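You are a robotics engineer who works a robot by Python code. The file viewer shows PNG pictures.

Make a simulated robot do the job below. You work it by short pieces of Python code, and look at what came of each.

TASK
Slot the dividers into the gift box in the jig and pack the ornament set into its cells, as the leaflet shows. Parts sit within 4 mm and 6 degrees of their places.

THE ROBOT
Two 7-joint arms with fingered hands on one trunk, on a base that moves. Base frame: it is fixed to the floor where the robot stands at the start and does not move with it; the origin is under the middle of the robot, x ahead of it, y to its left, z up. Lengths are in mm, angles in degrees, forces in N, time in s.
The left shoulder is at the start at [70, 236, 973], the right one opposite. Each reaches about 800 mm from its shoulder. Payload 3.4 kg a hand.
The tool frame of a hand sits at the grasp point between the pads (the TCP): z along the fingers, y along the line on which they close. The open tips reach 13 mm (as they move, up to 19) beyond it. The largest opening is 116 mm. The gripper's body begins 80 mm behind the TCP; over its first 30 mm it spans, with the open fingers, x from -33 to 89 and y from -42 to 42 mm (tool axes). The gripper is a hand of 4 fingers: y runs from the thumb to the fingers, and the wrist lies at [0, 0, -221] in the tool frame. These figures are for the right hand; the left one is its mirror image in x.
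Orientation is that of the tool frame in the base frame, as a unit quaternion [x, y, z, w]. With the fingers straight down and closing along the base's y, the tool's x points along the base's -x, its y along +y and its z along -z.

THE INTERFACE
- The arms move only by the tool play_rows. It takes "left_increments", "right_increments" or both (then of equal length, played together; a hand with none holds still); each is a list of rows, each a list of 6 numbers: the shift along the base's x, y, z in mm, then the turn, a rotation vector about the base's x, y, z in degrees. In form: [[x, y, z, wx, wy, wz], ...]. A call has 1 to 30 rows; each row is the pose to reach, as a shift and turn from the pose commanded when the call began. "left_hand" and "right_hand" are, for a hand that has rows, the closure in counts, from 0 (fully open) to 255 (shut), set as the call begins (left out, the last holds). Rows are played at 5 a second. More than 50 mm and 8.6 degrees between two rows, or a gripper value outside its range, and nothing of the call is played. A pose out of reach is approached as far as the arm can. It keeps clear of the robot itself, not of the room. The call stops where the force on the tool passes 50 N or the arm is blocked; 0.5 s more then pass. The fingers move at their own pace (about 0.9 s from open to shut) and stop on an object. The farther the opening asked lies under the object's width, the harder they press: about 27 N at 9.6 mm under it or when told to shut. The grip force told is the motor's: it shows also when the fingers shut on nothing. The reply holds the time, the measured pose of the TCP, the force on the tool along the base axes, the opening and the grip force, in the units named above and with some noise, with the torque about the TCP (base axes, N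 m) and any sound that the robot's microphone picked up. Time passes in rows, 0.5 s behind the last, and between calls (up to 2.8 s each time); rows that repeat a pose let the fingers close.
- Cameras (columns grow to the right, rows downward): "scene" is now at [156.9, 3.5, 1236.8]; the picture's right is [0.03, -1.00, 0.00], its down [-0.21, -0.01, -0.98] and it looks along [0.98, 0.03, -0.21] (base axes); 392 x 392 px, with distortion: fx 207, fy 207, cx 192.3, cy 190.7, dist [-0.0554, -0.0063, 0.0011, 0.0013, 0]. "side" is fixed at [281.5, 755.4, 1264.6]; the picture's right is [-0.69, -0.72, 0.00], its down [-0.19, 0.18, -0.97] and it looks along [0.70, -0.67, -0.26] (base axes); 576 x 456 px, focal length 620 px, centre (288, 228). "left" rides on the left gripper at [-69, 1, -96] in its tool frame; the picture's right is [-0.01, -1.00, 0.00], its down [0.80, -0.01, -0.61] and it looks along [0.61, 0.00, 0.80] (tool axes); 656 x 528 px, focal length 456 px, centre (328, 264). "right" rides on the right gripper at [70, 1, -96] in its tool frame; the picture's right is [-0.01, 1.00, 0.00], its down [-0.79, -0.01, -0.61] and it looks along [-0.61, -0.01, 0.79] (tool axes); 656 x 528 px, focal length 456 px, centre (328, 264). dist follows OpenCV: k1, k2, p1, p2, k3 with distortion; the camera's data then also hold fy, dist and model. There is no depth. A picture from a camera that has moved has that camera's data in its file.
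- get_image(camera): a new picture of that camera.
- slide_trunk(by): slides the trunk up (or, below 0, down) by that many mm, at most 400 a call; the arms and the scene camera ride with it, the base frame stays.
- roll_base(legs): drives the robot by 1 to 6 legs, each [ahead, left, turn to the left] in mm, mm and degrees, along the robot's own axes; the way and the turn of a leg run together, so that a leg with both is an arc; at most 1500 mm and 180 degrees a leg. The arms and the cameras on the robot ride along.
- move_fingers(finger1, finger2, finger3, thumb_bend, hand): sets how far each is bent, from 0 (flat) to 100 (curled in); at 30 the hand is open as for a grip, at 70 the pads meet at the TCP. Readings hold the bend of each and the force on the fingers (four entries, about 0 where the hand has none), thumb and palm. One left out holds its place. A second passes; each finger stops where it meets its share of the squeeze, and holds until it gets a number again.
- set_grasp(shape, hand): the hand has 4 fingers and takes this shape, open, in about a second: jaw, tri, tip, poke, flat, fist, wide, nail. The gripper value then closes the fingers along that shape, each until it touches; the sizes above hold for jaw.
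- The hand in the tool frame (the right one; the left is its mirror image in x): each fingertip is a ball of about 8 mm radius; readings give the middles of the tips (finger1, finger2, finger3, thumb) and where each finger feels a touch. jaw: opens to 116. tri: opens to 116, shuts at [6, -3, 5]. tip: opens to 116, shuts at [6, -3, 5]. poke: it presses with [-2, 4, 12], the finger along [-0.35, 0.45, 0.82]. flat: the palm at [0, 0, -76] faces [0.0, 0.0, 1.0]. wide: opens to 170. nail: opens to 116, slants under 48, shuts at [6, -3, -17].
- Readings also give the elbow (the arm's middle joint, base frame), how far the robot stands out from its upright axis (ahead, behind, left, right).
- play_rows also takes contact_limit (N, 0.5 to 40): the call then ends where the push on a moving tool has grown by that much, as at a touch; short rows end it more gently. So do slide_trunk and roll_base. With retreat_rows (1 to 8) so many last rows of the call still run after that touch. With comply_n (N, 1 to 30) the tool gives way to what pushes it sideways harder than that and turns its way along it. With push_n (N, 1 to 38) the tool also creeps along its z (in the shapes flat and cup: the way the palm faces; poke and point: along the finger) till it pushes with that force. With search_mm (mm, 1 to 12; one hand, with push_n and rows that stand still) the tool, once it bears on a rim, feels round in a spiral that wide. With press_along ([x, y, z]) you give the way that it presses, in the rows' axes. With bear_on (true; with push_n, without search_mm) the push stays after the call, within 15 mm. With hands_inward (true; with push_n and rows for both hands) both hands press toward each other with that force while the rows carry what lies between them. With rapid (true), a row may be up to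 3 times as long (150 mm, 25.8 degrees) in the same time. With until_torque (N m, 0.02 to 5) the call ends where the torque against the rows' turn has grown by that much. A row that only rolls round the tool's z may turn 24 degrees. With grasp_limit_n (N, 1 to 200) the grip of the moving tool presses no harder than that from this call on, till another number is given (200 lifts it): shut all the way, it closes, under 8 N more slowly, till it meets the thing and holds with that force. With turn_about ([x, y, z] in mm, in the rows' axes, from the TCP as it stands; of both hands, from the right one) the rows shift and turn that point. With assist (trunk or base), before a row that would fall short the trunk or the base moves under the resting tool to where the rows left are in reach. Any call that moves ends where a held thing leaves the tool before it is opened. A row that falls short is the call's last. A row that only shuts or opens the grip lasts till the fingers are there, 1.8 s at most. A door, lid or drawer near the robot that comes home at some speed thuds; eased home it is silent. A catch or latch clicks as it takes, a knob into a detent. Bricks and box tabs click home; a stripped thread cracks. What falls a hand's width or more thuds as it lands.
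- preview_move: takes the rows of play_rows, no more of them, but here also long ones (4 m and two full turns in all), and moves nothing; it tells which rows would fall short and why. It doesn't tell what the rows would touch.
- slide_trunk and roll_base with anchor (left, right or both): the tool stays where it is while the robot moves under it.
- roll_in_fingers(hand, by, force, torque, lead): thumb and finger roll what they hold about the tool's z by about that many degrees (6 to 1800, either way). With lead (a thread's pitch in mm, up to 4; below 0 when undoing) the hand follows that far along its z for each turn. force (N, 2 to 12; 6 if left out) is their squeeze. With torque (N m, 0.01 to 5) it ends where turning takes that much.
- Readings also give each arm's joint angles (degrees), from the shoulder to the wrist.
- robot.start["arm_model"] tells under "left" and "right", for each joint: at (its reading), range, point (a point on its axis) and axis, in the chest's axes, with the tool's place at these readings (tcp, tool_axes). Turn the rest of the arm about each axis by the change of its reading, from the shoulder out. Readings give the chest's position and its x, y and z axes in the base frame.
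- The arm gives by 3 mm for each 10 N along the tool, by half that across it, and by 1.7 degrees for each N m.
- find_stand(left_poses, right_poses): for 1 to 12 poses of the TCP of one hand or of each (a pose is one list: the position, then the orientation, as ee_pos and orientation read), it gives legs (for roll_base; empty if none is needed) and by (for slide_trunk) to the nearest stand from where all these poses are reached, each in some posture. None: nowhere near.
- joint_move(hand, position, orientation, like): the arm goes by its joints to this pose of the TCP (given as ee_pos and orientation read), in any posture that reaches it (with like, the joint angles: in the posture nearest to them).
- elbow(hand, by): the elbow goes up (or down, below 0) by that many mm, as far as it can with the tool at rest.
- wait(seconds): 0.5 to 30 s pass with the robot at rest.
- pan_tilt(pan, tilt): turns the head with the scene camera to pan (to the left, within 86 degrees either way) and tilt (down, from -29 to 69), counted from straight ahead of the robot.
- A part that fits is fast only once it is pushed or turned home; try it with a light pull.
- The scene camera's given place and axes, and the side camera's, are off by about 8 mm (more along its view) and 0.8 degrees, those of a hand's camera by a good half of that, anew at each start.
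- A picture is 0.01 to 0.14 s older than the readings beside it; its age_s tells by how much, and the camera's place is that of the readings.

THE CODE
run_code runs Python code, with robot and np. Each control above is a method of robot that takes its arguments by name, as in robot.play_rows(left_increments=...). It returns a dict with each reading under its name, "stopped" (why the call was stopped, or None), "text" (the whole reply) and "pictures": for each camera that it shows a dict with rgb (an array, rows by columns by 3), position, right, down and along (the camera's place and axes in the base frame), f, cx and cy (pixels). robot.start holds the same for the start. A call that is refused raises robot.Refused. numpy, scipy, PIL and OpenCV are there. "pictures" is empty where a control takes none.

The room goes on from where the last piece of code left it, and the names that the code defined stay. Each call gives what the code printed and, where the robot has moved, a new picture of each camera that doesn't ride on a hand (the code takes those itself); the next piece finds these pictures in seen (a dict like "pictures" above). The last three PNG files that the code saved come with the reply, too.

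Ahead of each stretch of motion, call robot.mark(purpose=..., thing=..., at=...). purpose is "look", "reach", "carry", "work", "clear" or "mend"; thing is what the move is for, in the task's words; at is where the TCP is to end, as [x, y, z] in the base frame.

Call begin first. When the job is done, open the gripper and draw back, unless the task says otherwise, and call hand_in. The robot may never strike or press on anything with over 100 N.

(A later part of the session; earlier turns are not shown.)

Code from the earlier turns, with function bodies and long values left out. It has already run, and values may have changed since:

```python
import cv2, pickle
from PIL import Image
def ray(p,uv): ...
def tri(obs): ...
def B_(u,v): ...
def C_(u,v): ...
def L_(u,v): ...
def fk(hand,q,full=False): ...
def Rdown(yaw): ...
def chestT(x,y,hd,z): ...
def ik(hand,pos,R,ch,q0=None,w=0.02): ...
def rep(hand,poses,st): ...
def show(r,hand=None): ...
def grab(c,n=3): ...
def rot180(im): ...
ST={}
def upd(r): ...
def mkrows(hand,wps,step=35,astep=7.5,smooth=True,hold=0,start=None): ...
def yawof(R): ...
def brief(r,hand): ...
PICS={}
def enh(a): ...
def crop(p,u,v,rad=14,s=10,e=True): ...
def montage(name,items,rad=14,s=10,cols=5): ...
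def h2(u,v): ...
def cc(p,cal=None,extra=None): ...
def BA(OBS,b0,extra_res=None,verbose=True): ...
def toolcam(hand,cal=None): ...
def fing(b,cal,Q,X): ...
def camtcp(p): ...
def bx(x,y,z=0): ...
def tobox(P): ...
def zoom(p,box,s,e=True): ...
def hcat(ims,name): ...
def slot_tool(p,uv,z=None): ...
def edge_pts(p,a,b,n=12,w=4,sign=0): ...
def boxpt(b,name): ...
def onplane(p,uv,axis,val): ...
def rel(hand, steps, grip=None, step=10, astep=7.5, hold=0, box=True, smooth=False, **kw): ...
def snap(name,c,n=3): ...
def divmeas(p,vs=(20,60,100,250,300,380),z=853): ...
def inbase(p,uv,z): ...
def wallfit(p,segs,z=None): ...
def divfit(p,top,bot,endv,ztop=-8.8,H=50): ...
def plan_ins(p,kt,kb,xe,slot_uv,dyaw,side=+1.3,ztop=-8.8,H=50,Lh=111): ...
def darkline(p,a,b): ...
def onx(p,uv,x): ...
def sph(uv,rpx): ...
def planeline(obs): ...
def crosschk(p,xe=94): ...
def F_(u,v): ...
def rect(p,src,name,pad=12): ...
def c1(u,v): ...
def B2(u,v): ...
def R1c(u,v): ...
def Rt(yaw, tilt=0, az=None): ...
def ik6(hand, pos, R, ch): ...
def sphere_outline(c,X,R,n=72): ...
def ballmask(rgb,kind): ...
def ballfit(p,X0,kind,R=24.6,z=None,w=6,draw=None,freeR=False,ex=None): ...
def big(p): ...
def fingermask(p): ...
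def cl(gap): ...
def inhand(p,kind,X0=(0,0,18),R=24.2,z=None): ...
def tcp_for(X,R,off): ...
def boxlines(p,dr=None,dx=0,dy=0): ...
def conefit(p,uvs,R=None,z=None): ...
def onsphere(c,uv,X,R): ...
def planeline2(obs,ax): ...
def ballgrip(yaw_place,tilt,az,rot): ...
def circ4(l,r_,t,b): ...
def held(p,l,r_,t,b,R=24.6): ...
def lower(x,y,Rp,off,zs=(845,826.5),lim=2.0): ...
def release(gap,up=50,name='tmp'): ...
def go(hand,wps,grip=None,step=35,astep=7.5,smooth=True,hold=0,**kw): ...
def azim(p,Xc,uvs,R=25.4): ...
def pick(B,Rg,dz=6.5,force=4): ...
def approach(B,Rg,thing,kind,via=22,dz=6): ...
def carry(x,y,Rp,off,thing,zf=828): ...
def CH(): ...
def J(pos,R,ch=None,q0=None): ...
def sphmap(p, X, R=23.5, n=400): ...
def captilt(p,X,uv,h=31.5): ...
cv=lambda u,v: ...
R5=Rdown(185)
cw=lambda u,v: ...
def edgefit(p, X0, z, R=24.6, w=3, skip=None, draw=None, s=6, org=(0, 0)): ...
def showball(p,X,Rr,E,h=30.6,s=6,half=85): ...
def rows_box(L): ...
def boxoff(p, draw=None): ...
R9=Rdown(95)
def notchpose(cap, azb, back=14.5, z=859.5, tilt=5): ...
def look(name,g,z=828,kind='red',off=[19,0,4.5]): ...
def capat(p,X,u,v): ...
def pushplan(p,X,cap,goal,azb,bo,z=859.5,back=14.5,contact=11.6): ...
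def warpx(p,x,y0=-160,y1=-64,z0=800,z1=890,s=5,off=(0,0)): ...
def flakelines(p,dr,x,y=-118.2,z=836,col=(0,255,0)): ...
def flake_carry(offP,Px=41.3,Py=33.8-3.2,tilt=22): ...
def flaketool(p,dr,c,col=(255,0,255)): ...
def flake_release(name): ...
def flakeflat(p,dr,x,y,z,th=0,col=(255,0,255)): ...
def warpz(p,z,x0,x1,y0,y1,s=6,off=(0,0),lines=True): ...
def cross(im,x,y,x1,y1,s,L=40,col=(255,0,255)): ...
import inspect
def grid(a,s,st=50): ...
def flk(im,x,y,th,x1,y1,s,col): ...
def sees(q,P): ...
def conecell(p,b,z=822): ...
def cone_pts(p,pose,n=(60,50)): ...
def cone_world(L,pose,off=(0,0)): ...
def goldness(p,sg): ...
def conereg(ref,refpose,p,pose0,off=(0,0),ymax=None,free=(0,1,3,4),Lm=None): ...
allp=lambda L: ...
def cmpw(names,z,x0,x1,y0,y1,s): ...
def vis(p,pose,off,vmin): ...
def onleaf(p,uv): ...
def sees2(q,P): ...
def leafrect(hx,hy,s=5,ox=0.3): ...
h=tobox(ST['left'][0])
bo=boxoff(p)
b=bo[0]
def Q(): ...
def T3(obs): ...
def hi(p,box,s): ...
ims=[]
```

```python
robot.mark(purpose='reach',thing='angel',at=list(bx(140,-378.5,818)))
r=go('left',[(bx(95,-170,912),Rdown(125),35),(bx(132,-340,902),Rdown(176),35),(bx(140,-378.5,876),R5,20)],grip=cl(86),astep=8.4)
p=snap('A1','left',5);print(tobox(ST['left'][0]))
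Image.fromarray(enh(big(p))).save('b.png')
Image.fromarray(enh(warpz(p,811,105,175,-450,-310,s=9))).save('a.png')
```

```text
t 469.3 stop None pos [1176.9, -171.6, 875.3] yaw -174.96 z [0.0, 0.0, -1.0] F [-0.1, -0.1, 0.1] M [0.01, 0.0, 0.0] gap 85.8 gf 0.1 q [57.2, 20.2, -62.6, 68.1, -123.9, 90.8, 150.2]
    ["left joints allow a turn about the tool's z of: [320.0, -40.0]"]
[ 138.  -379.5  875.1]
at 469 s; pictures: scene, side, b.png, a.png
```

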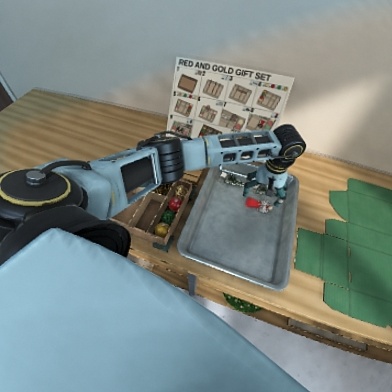

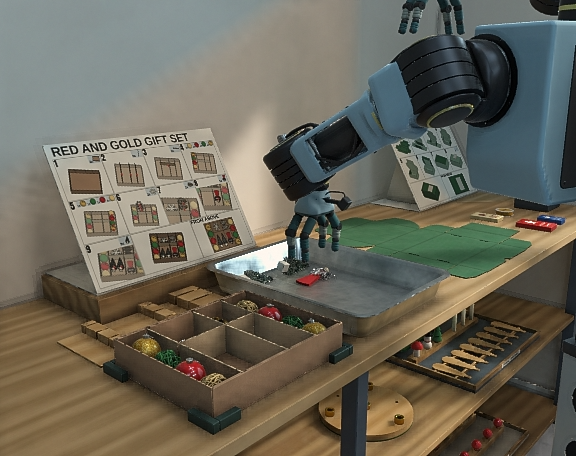

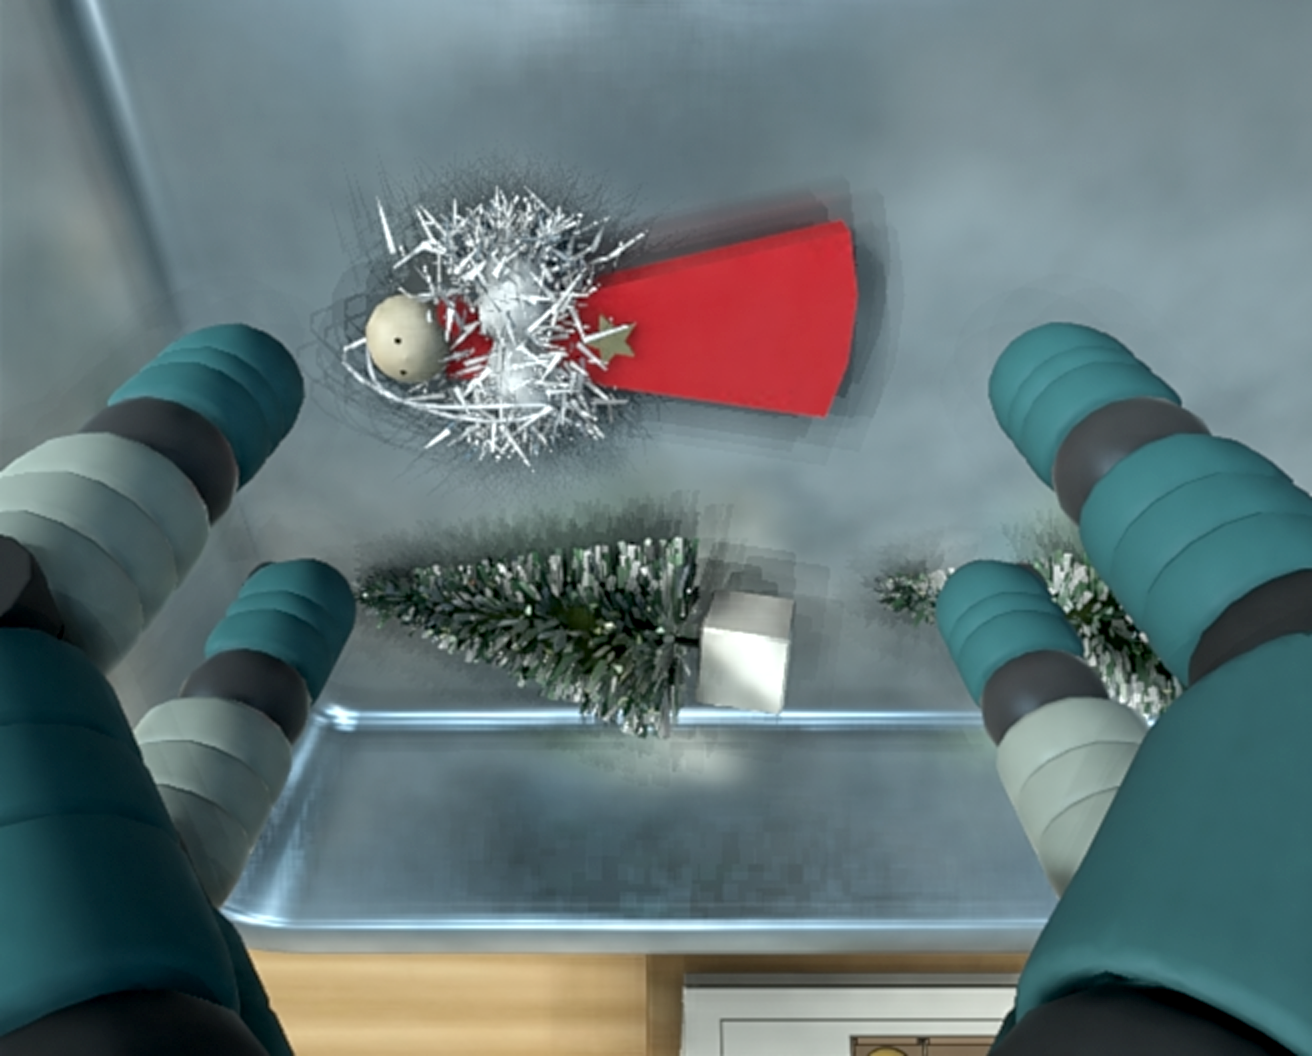

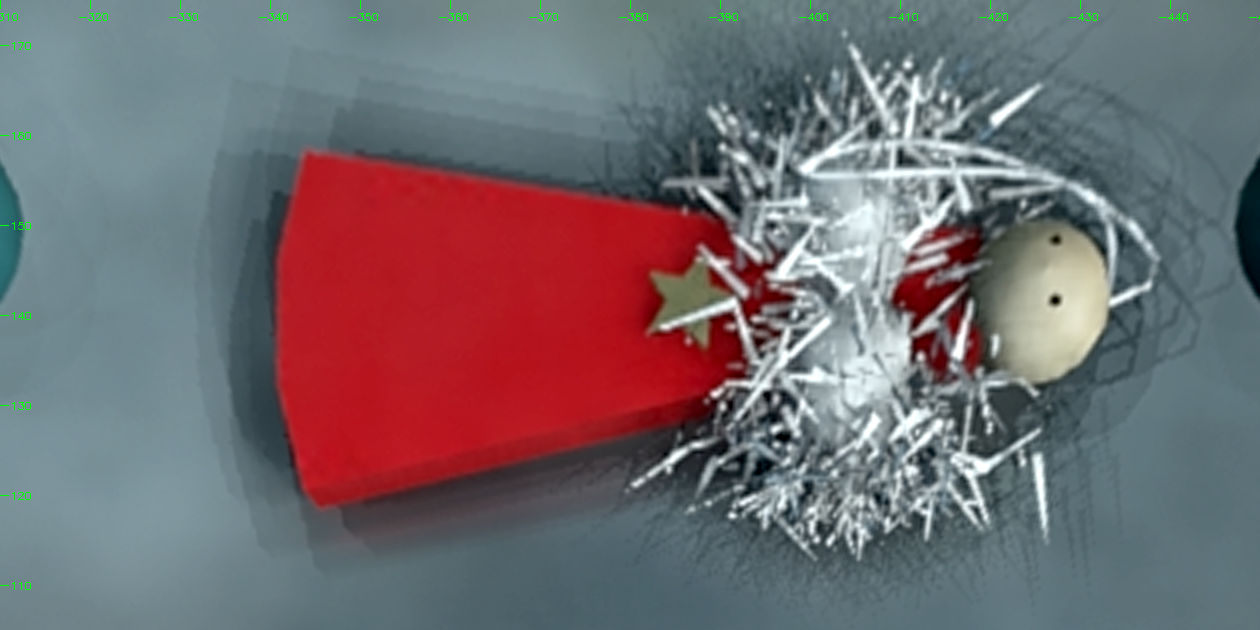

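```python
r=rel('left',[(1.5,-0.5,-20),(1.5,-0.5,-40),(1.5,-0.5,-52),(1.5,-0.5,-55),(1.5,-0.5,-56.5),(1.5,-0.5,-57.5)],step=12,contact_limit=2)
print(r['left_finger forces'],r.get('left_touch'))
p=snap('A2','left',5);print(tobox(ST['left'][0]))
Image.fromarray(enh(big(p))).save('b.png')
Image.fromarray(enh(warpz(p,811,105,175,-450,-310,s=9))).save('a.png')
```

```text
t 472.1 stop None pos [1180.0, -172.1, 820.0] yaw -174.96 z [0.0, 0.0, -1.0] F [-0.4, -0.4, -1.1] M [-0.02, 0.0, 0.01] gap 85.8 gf 0.1 q [54.4, 16.7, -64.7, 58.8, -125.8, 82.9, 146.7]
    ["left joints allow a turn about the tool's z of: [320.0, -30.0]"]
   box [ 140.7 -379.9  820. ]
[0.1, 0.0, 0.0, 0.1, 0.0, 0.2] None
[ 140.6 -380.   819. ]
at 472 s; pictures: scene, side, b.png, a.png
```

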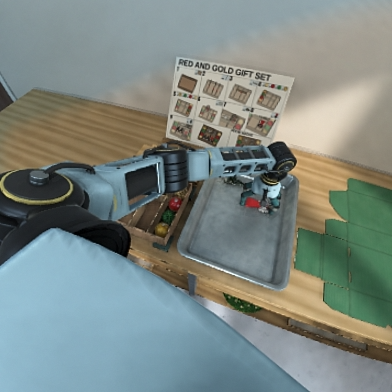

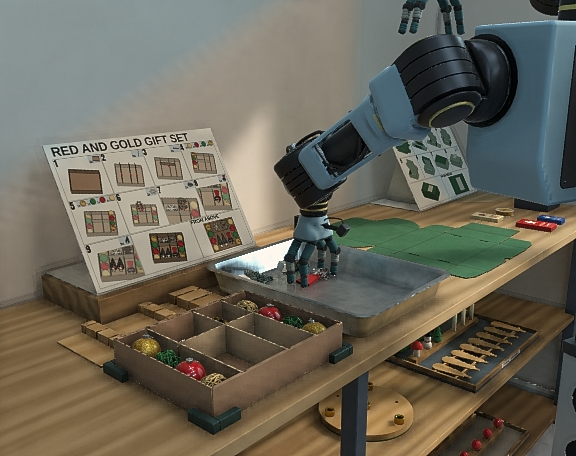

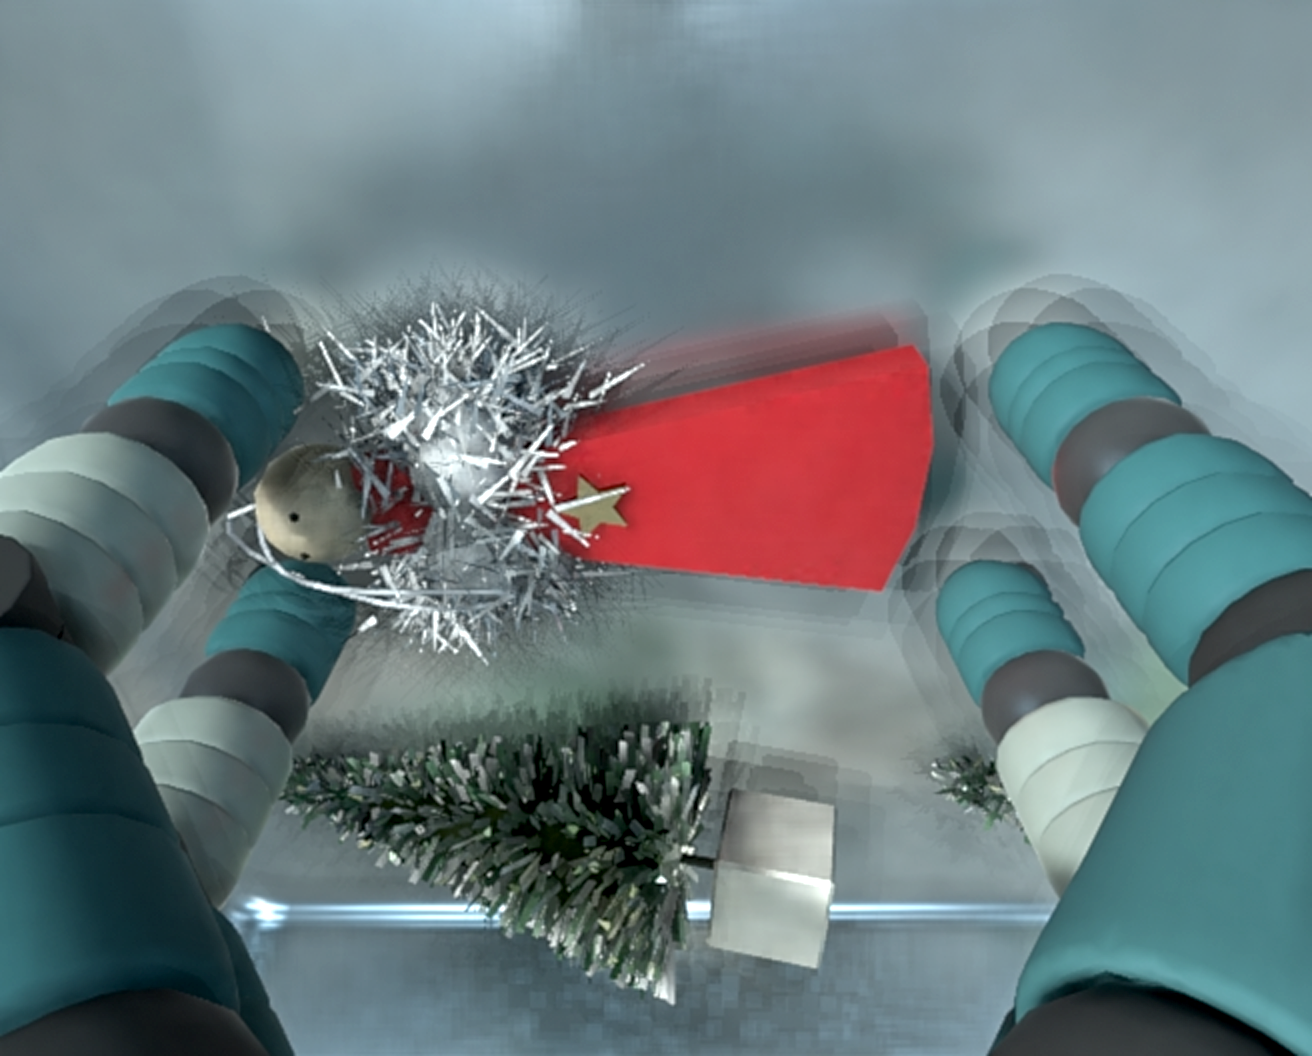

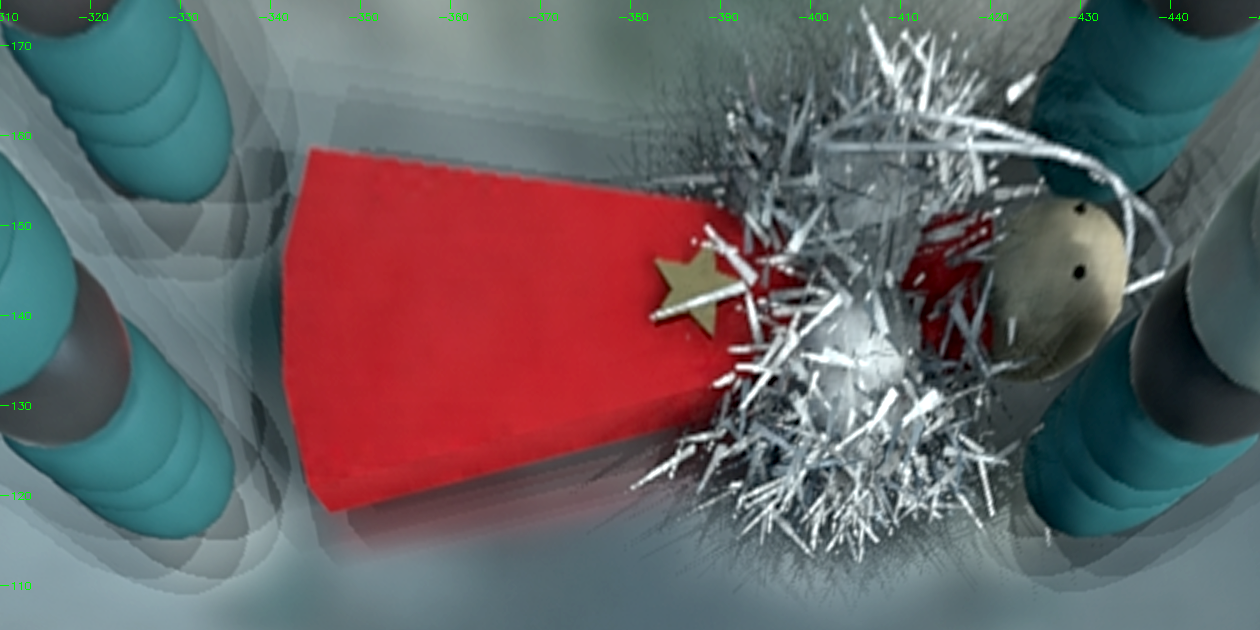

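```python
r=rel('left',[(-1,0,-1),(-1,0,-1.8),(-1,0,-2.6),(-1,0,-3.3),(-1,0,-4.0)],step=12,contact_limit=1.5)
print(r['left_finger forces'],r.get('left_touch'))
p=snap('A3','left',5);print(tobox(ST['left'][0]))
Image.fromarray(enh(warpz(p,811,105,175,-450,-310,s=9))).save('a.png')
```

```text
t 473.2 stop stopped in row 1 (left hand): the force on the tool changed by as much as was asked; the commanded pose now lies on the row's line, as far along as the tool got pos [1180.1, -171.5, 815.9] yaw -174.96 z [0.0, -0.002, -1.0] F [-0.3, -0.4, -0.4] M [0.01, 0.0, 0.02] gap 85.8 gf 0.0 q [54.1, 16.7, -64.8, 58.8, -125.9, 82.6, 146.8]
    ["left joints allow a turn about the tool's z of: [320.0, -30.0]", "stopped in row 1 (left hand): the force on the tool changed by as much as was asked; the commanded pose now lies on the row's line, as far along as the tool got"]
   box [ 140.8 -379.3  815.9]
[0.1, 0.1, 0.1, 0.0, 0.0, 0.0] None
[ 140.1 -380.2  816.6]
at 473 s; pictures: scene, side, a.png
```

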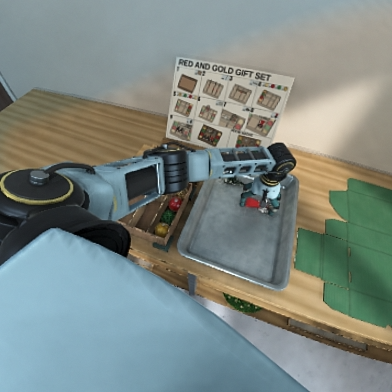

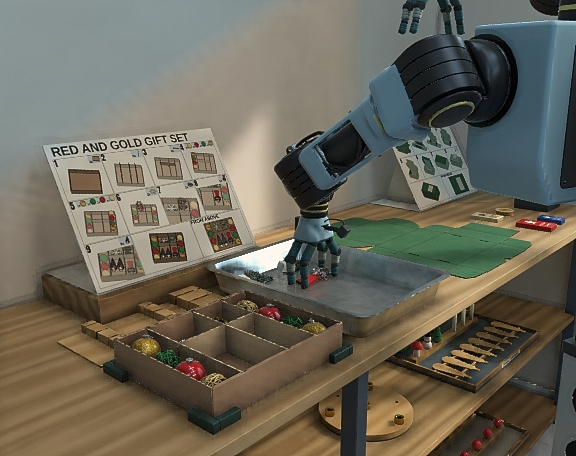

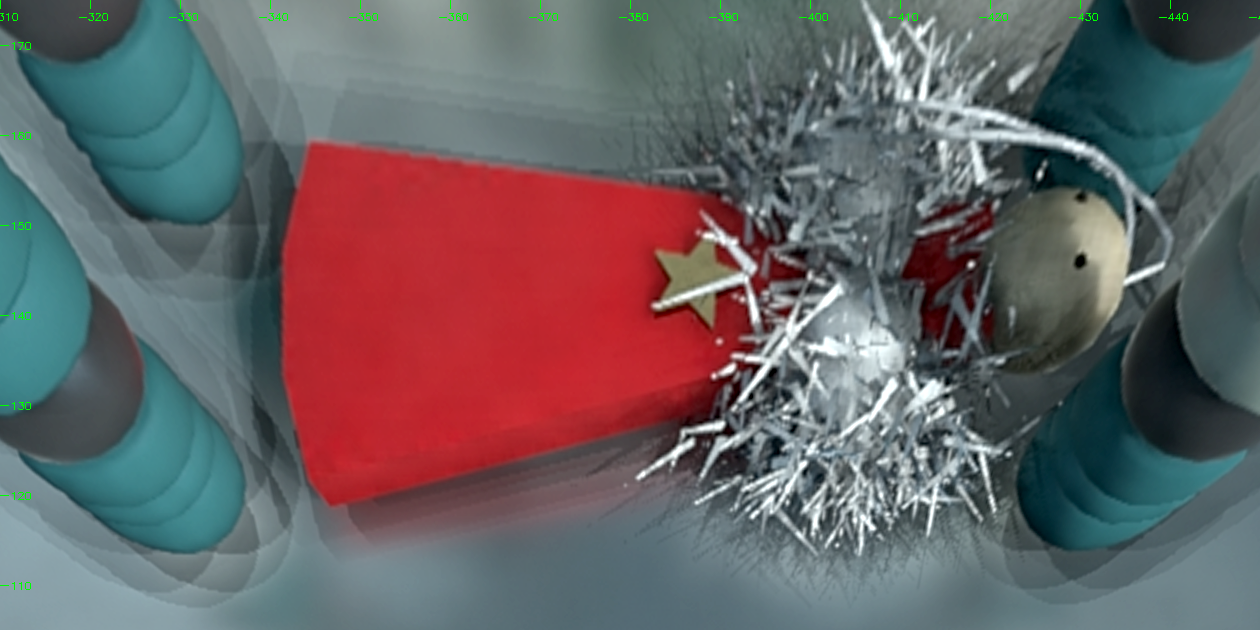

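```python
r=upd(robot.play_rows(left_increments=rows_box([(0,0,0.5)]*8),left_hand=255,grasp_limit_n=4));brief(r,'left');print(r['left_finger forces'],r['left_fingertips'],r.get('left_touch'))
p=snap('A4','left',5);print(tobox(ST['left'][0]))
Image.fromarray(enh(big(p))).save('b.png')
Image.fromarray(enh(warpz(p,811,105,175,-450,-310,s=9))).save('a.png')
```

```text
t 475.7 stop None pos [1180.5, -171.2, 816.9] yaw -174.96 z [0.0, 0.0, -1.0] F [0.1, 0.5, 0.2] M [0.01, 0.05, 0.03] gap 70.3 gf 3.7 q [54.3, 16.6, -64.8, 58.5, -125.9, 82.7, 146.7]
    ["left joints allow a turn about the tool's z of: [320.0, -30.0]"]
[3.3, 3.1, 2.4, 0.0, 3.0, 0.0] [[-19.1, 44.0, 4.9], [18.8, 45.0, 4.8], [19.0, -43.7, 4.3], [-18.8, -42.8, 3.5]] [[-15.0, 39.5, 5.1], [13.7, 41.1, 5.4], [17.6, -37.8, 7.1], [-18.7, -37.1, 7.0]]
[ 141.  -379.4  817.2]
at 476 s; pictures: scene, side, b.png, a.png
```

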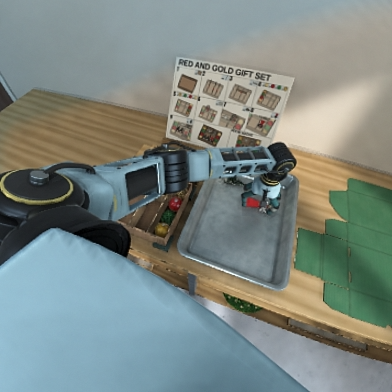

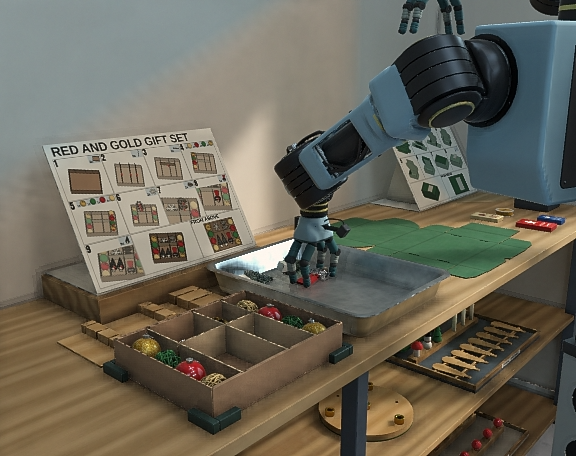

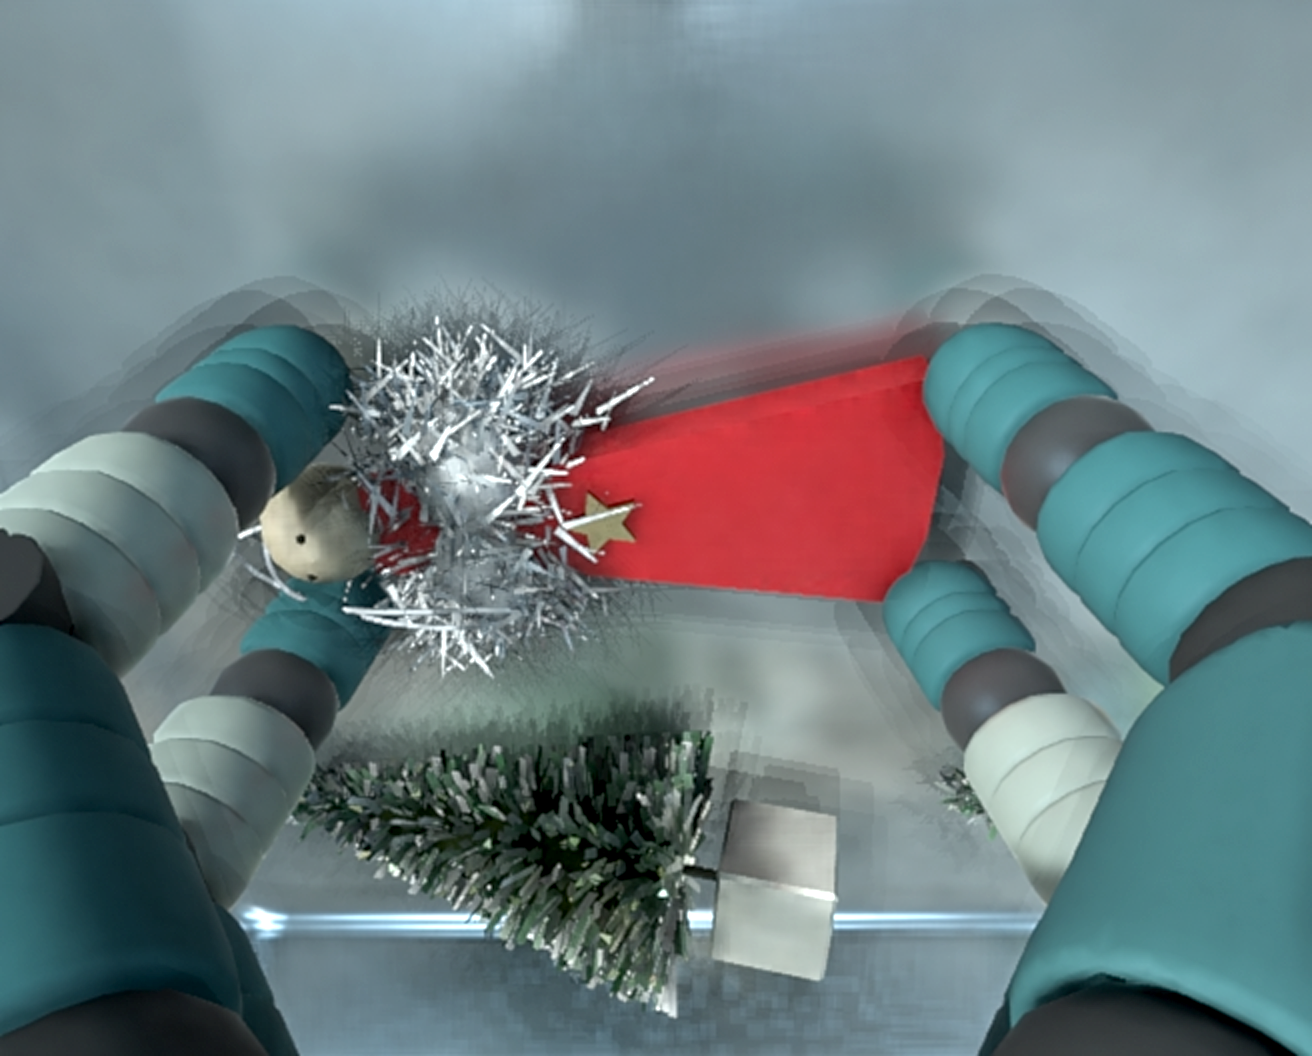

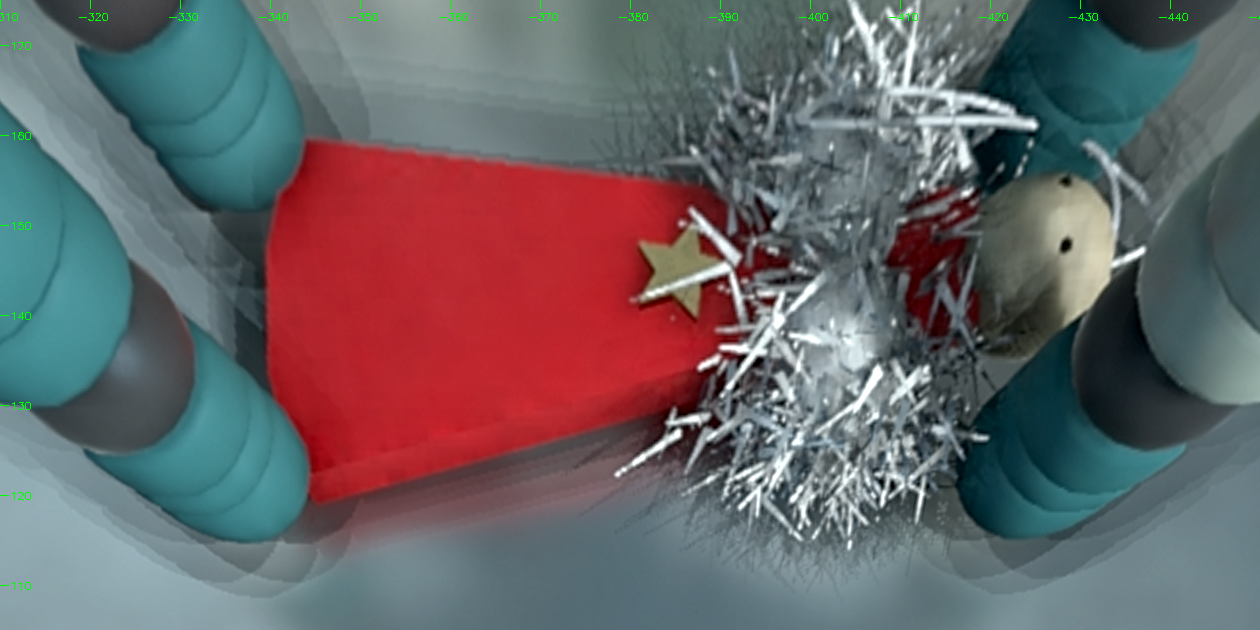

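```python
Ra=Rdown(95-1.5)
T=bx(-33.0,-46.7-2.8,876)
robot.mark(purpose='carry',thing='angel',at=list(bx(-33,-49.5,817.5)))
p0,R0=ST['left']
r=go('left',[(p0+[0,0,8],R0,6),(p0+[0,0,35],R0,14),(bx(125,-360,890),Rdown(178),26),(bx(45,-220,900),Rdown(135),34),(bx(-25,-70,895),Rdown(98),32),(T,Ra,14)],astep=7.5)
print(r['left_finger forces'],r['left_fingertips'],r.get('left_touch'))
p=snap('A5','left',5);bo=boxoff(p);print(bo);b=bo[0];h=tobox(ST['left'][0])-np.r_[b[:2],0];print(h)
Image.fromarray(enh(big(p))).save('b.png')
def angelcell(p,b,z):
    im=enh(warpz(p,z,-115,40,-90,0,s=7,off=b[:2]));cross(im,6.9,-46.7,40,0,7,L=100)
    cv2.rectangle(im,(int(14.7*7),int((40-29.5)*7)),(int(78.7*7),int((40+108)*7)),(0,255,255),1);return im
Image.fromarray(np.hstack([angelcell(p,b,h[2]-6.2),angelcell(p,b,h[2]-1.6)])).save('a.png')
```

```text
t 476.9 stop stopped in row 4 (left hand): the held thing left the tool; the commanded pose is now the measured one pos [1180.1, -169.8, 829.8] yaw -174.96 z [0.0, 0.0, -1.0] F [0.5, -0.5, 0.1] M [0.02, 0.0, -0.02] gap 42.3 gf 0.1 q [55.0, 17.7, -64.4, 60.9, -125.3, 84.6, 147.4]
    ["left joints allow a turn about the tool's z of: [320.0, -30.0]", 'stopped in row 4 (left hand): the held thing left the tool; the commanded pose is now the measured one']
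[0.0, 0.0, 0.0, 0.0, 0.1, 0.0] [[-18.6, 29.2, 4.8], [18.8, 31.1, 4.8], [19.2, -28.9, 5.0], [-19.1, -29.7, 5.0]] None
None
Traceback (most recent call last):
  File "code270", line 7, in <module>
    p=snap('A5','left',5);bo=boxoff(p);print(bo);b=bo[0];h=tobox(ST['left'][0])-np.r_[b[:2],0];print(h)
                                                   ~~^^^
TypeError: 'NoneType' object is not subscriptable
at 478 s; pictures: scene, side
```

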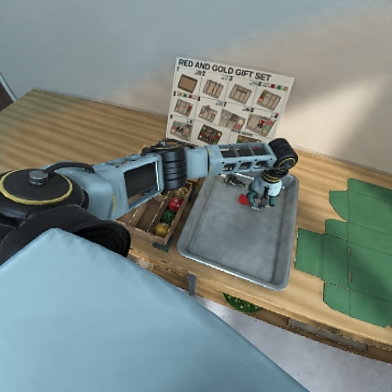

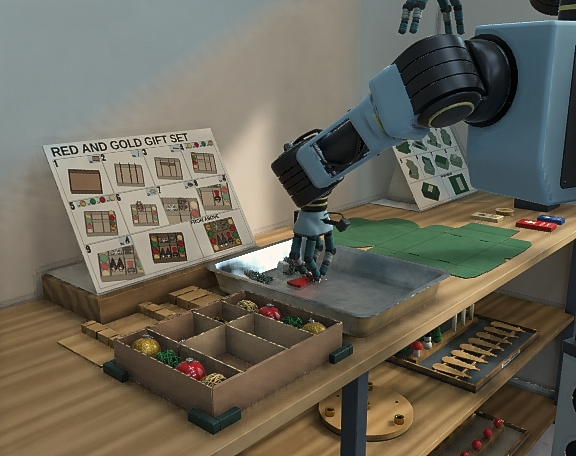

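```python
p=snap('A5','left',5);print(tobox(ST['left'][0]))
Image.fromarray(enh(big(p))).save('b.png')
Image.fromarray(enh(warpz(p,811,95,185,-440,-290,s=8))).save('a.png')
```

```text
[ 140.9 -379.   830.3]
at 478 s; pictures: b.png, a.png
```

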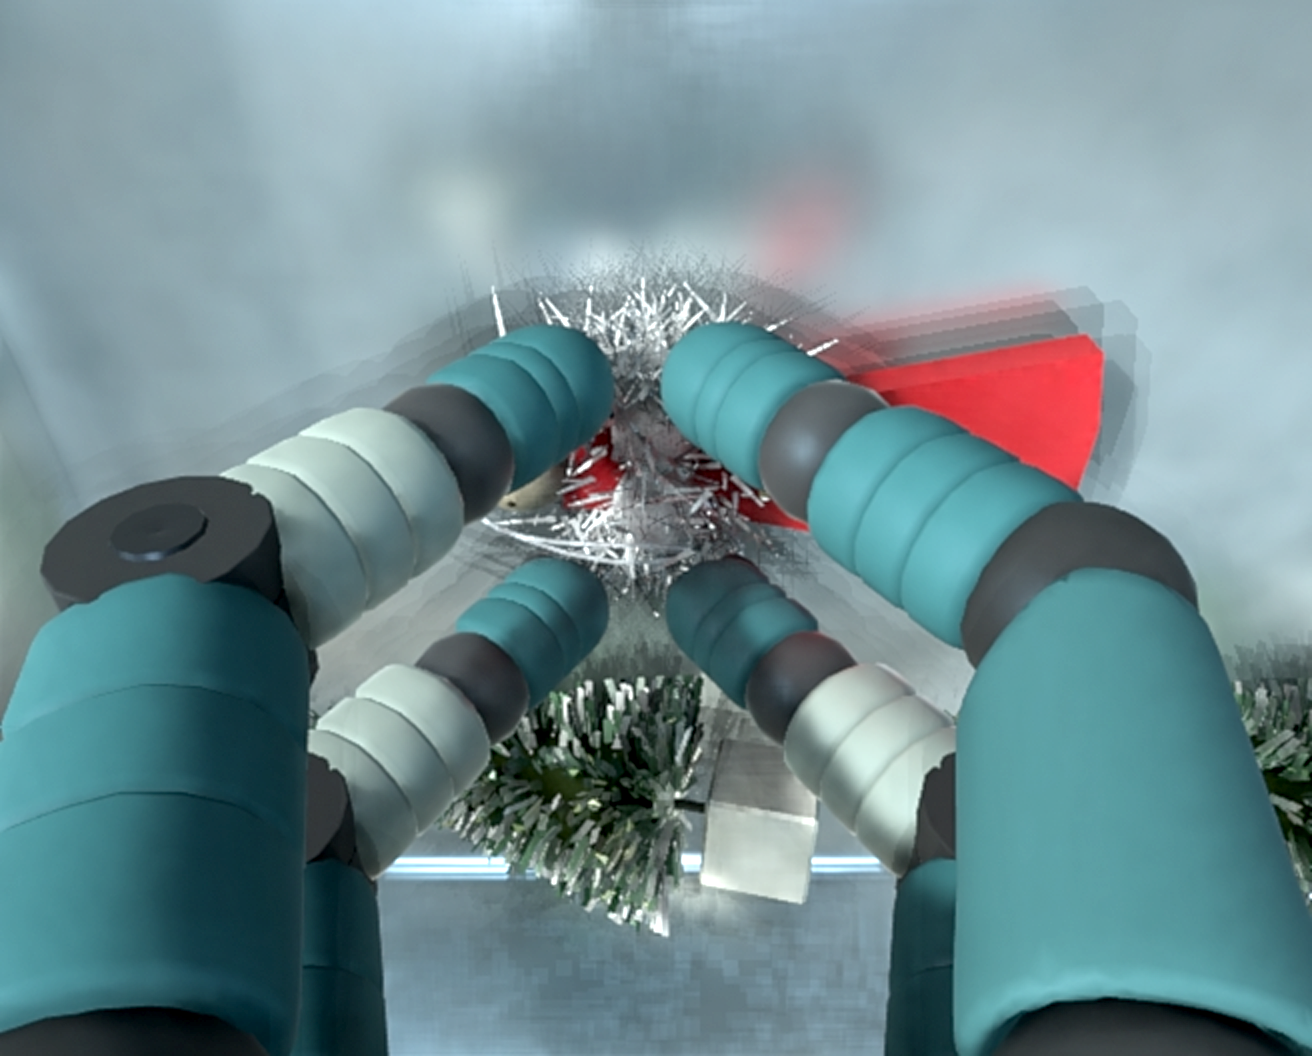

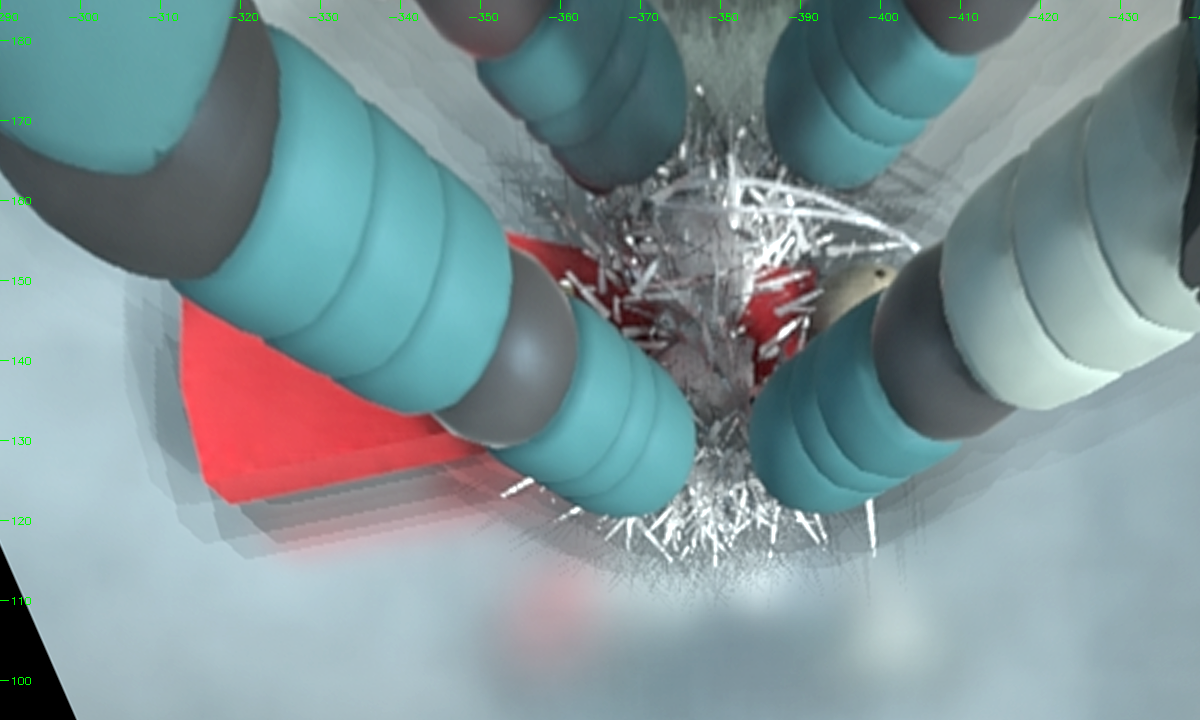

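```python
robot.mark(purpose='mend',thing='angel',at=list(ST['left'][0]+bx(-15,0,0)-bx(0,0,0)))
r=rel('left',[(-5,0,0),(-10,0,0),(-15,0,0)],step=8,contact_limit=4)
print(r['left_finger forces'],r['left_fingertips'],r.get('left_touch'))
p=snap('A6','left',5);print(tobox(ST['left'][0]))
Image.fromarray(enh(big(p))).save('b.png')
Image.fromarray(enh(warpz(p,811,85,175,-440,-290,s=8))).save('a.png')
```

```text
t 479.4 stop None pos [1165.9, -172.2, 831.1] yaw -174.84 z [0.0, 0.0, -1.0] F [1.0, 0.3, 2.1] M [0.0, -0.03, 0.02] gap 0.7 gf 3.9 q [53.5, 19.7, -64.6, 66.4, -125.8, 85.6, 150.6]
    ["left joints allow a turn about the tool's z of: [320.0, -40.0]"]
   box [ 126.6 -378.7  831.1]
[0.0, 0.0, 0.0, 0.1, 0.1, 0.0] [[-18.6, 5.2, 4.2], [18.9, 6.2, 3.6], [18.0, -6.9, 3.7], [-18.4, -6.4, 3.5]] None
[ 126.2 -379.2  831.2]
at 479 s; pictures: scene, side, b.png, a.png
```

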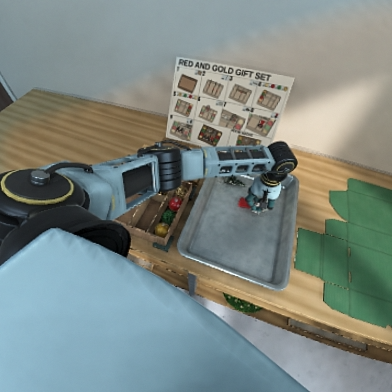

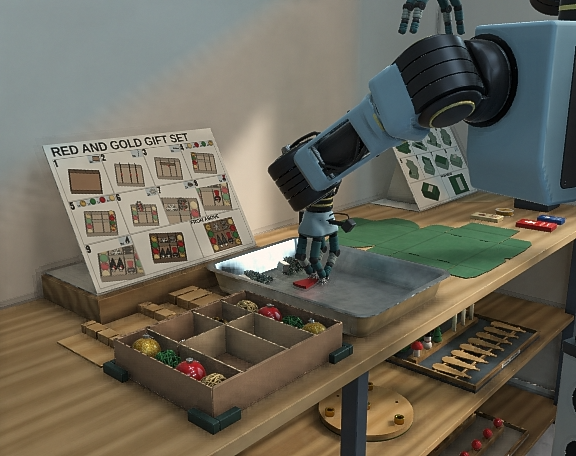

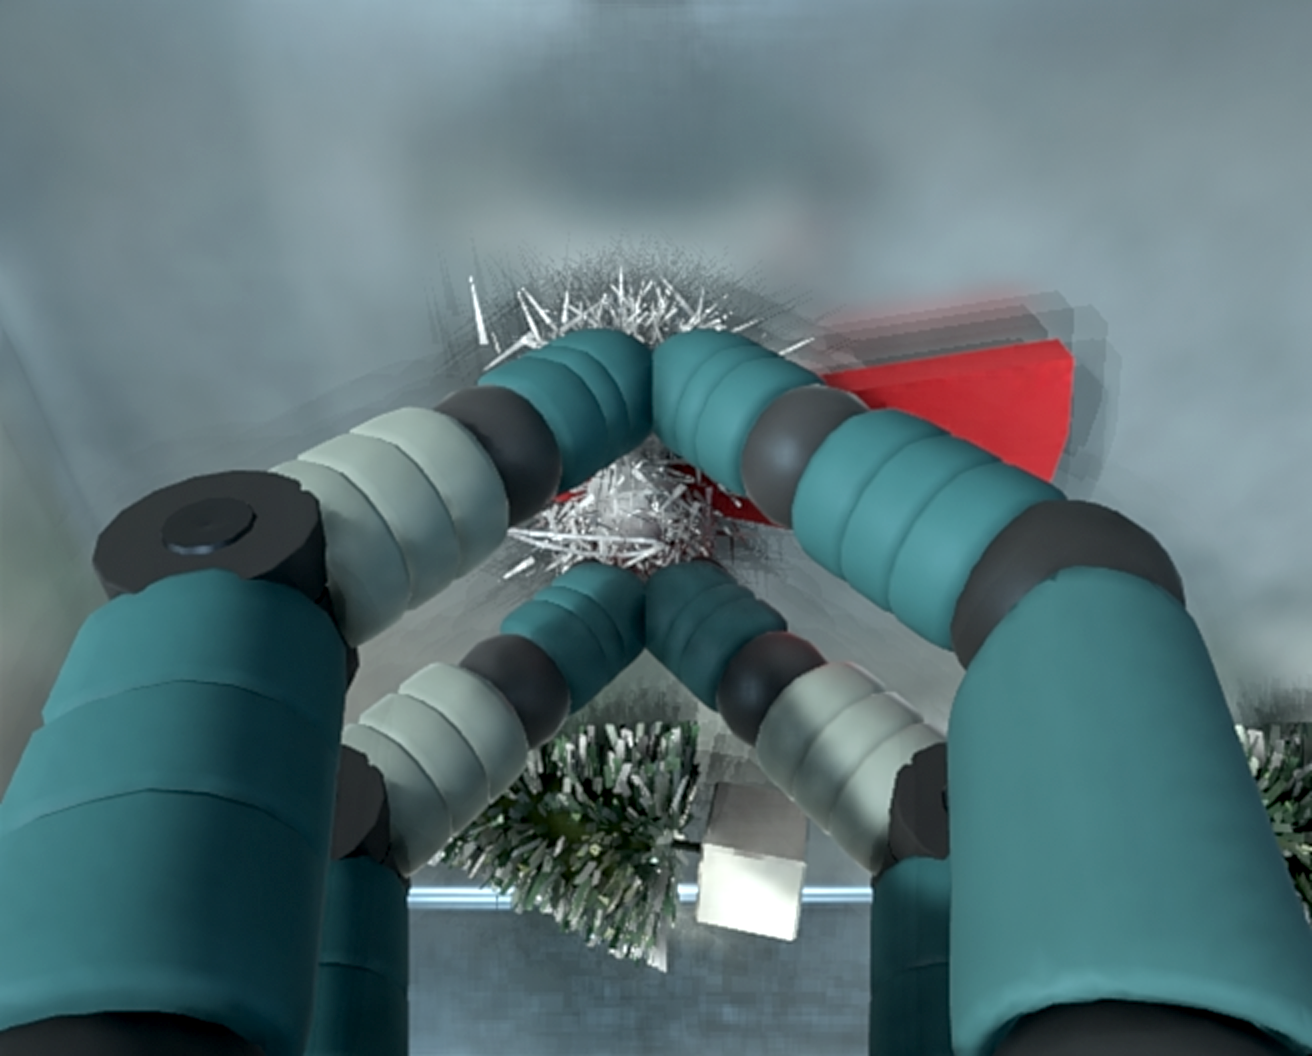

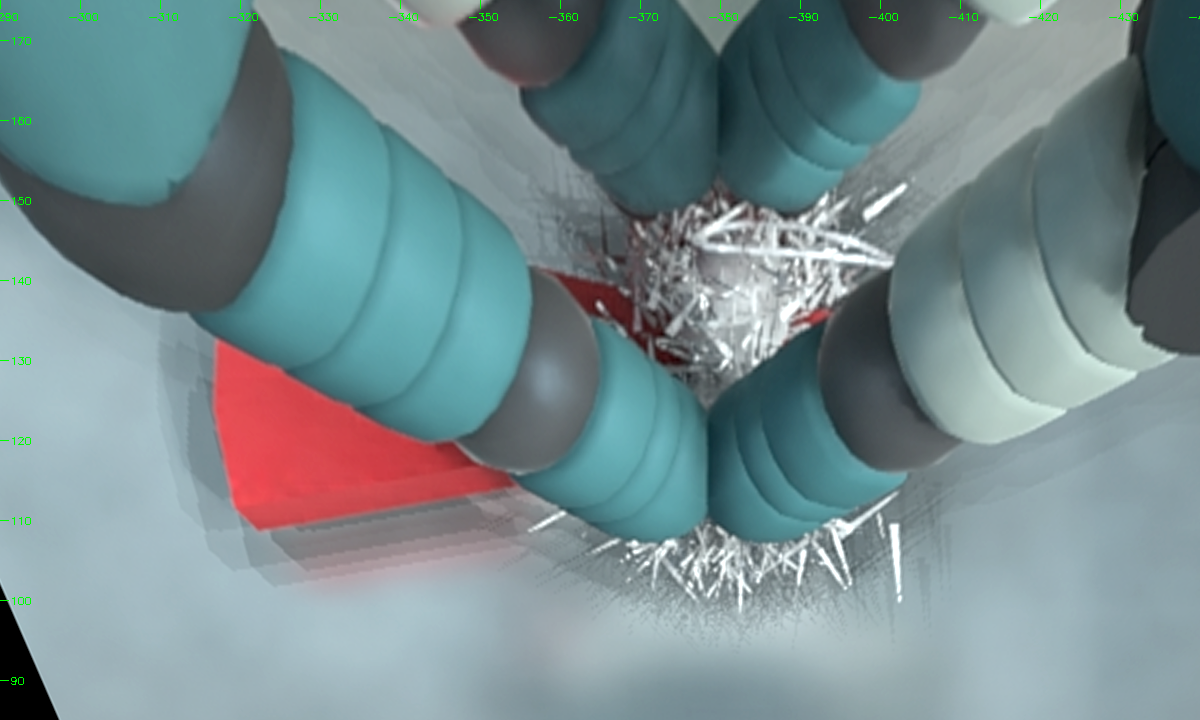

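```python
robot.mark(purpose='reach',thing='angel',at=list(bx(129.5,-357.6,817)))
r=rel('left',[(0,0,6),(0,0,18)],step=12)
r=go('left',[(bx(128,-366,858),Rdown(140),20),(bx(129.5,-357.6,856),R9,20)],grip=cl(60),grasp_limit_n=20,astep=8.5)
p=snap('A7','left',5);print(tobox(ST['left'][0]))
Image.fromarray(enh(big(p))).save('b.png')
Image.fromarray(enh(warpz(p,811,85,175,-440,-290,s=8))).save('a.png')
```

```text
t 480.4 stop None pos [1164.3, -171.8, 849.0] yaw -174.84 z [0.0, 0.0, -1.0] F [0.3, 0.1, -0.3] M [-0.02, -0.03, 0.0] gap 0.3 gf 4.1 q [54.4, 20.7, -64.0, 69.2, -125.0, 88.0, 151.6]
    ["left joints allow a turn about the tool's z of: [330.0, -40.0]"]
   box [ 125.1 -378.2  849. ]
t 483.3 stop None pos [1166.9, -151.2, 855.7] yaw 94.62 z [-0.004, -0.007, -1.0] F [-0.1, -0.5, -0.4] M [0.02, -0.05, 0.01] gap 59.9 gf 0.1 q [60.2, 27.2, -73.6, 72.9, -115.5, 83.6, 63.1]
    ["left joints allow a turn about the tool's z of: [230.0, -130.0]"]
[ 130.1 -357.9  856.1]
at 483 s; pictures: scene, side, b.png, a.png
```

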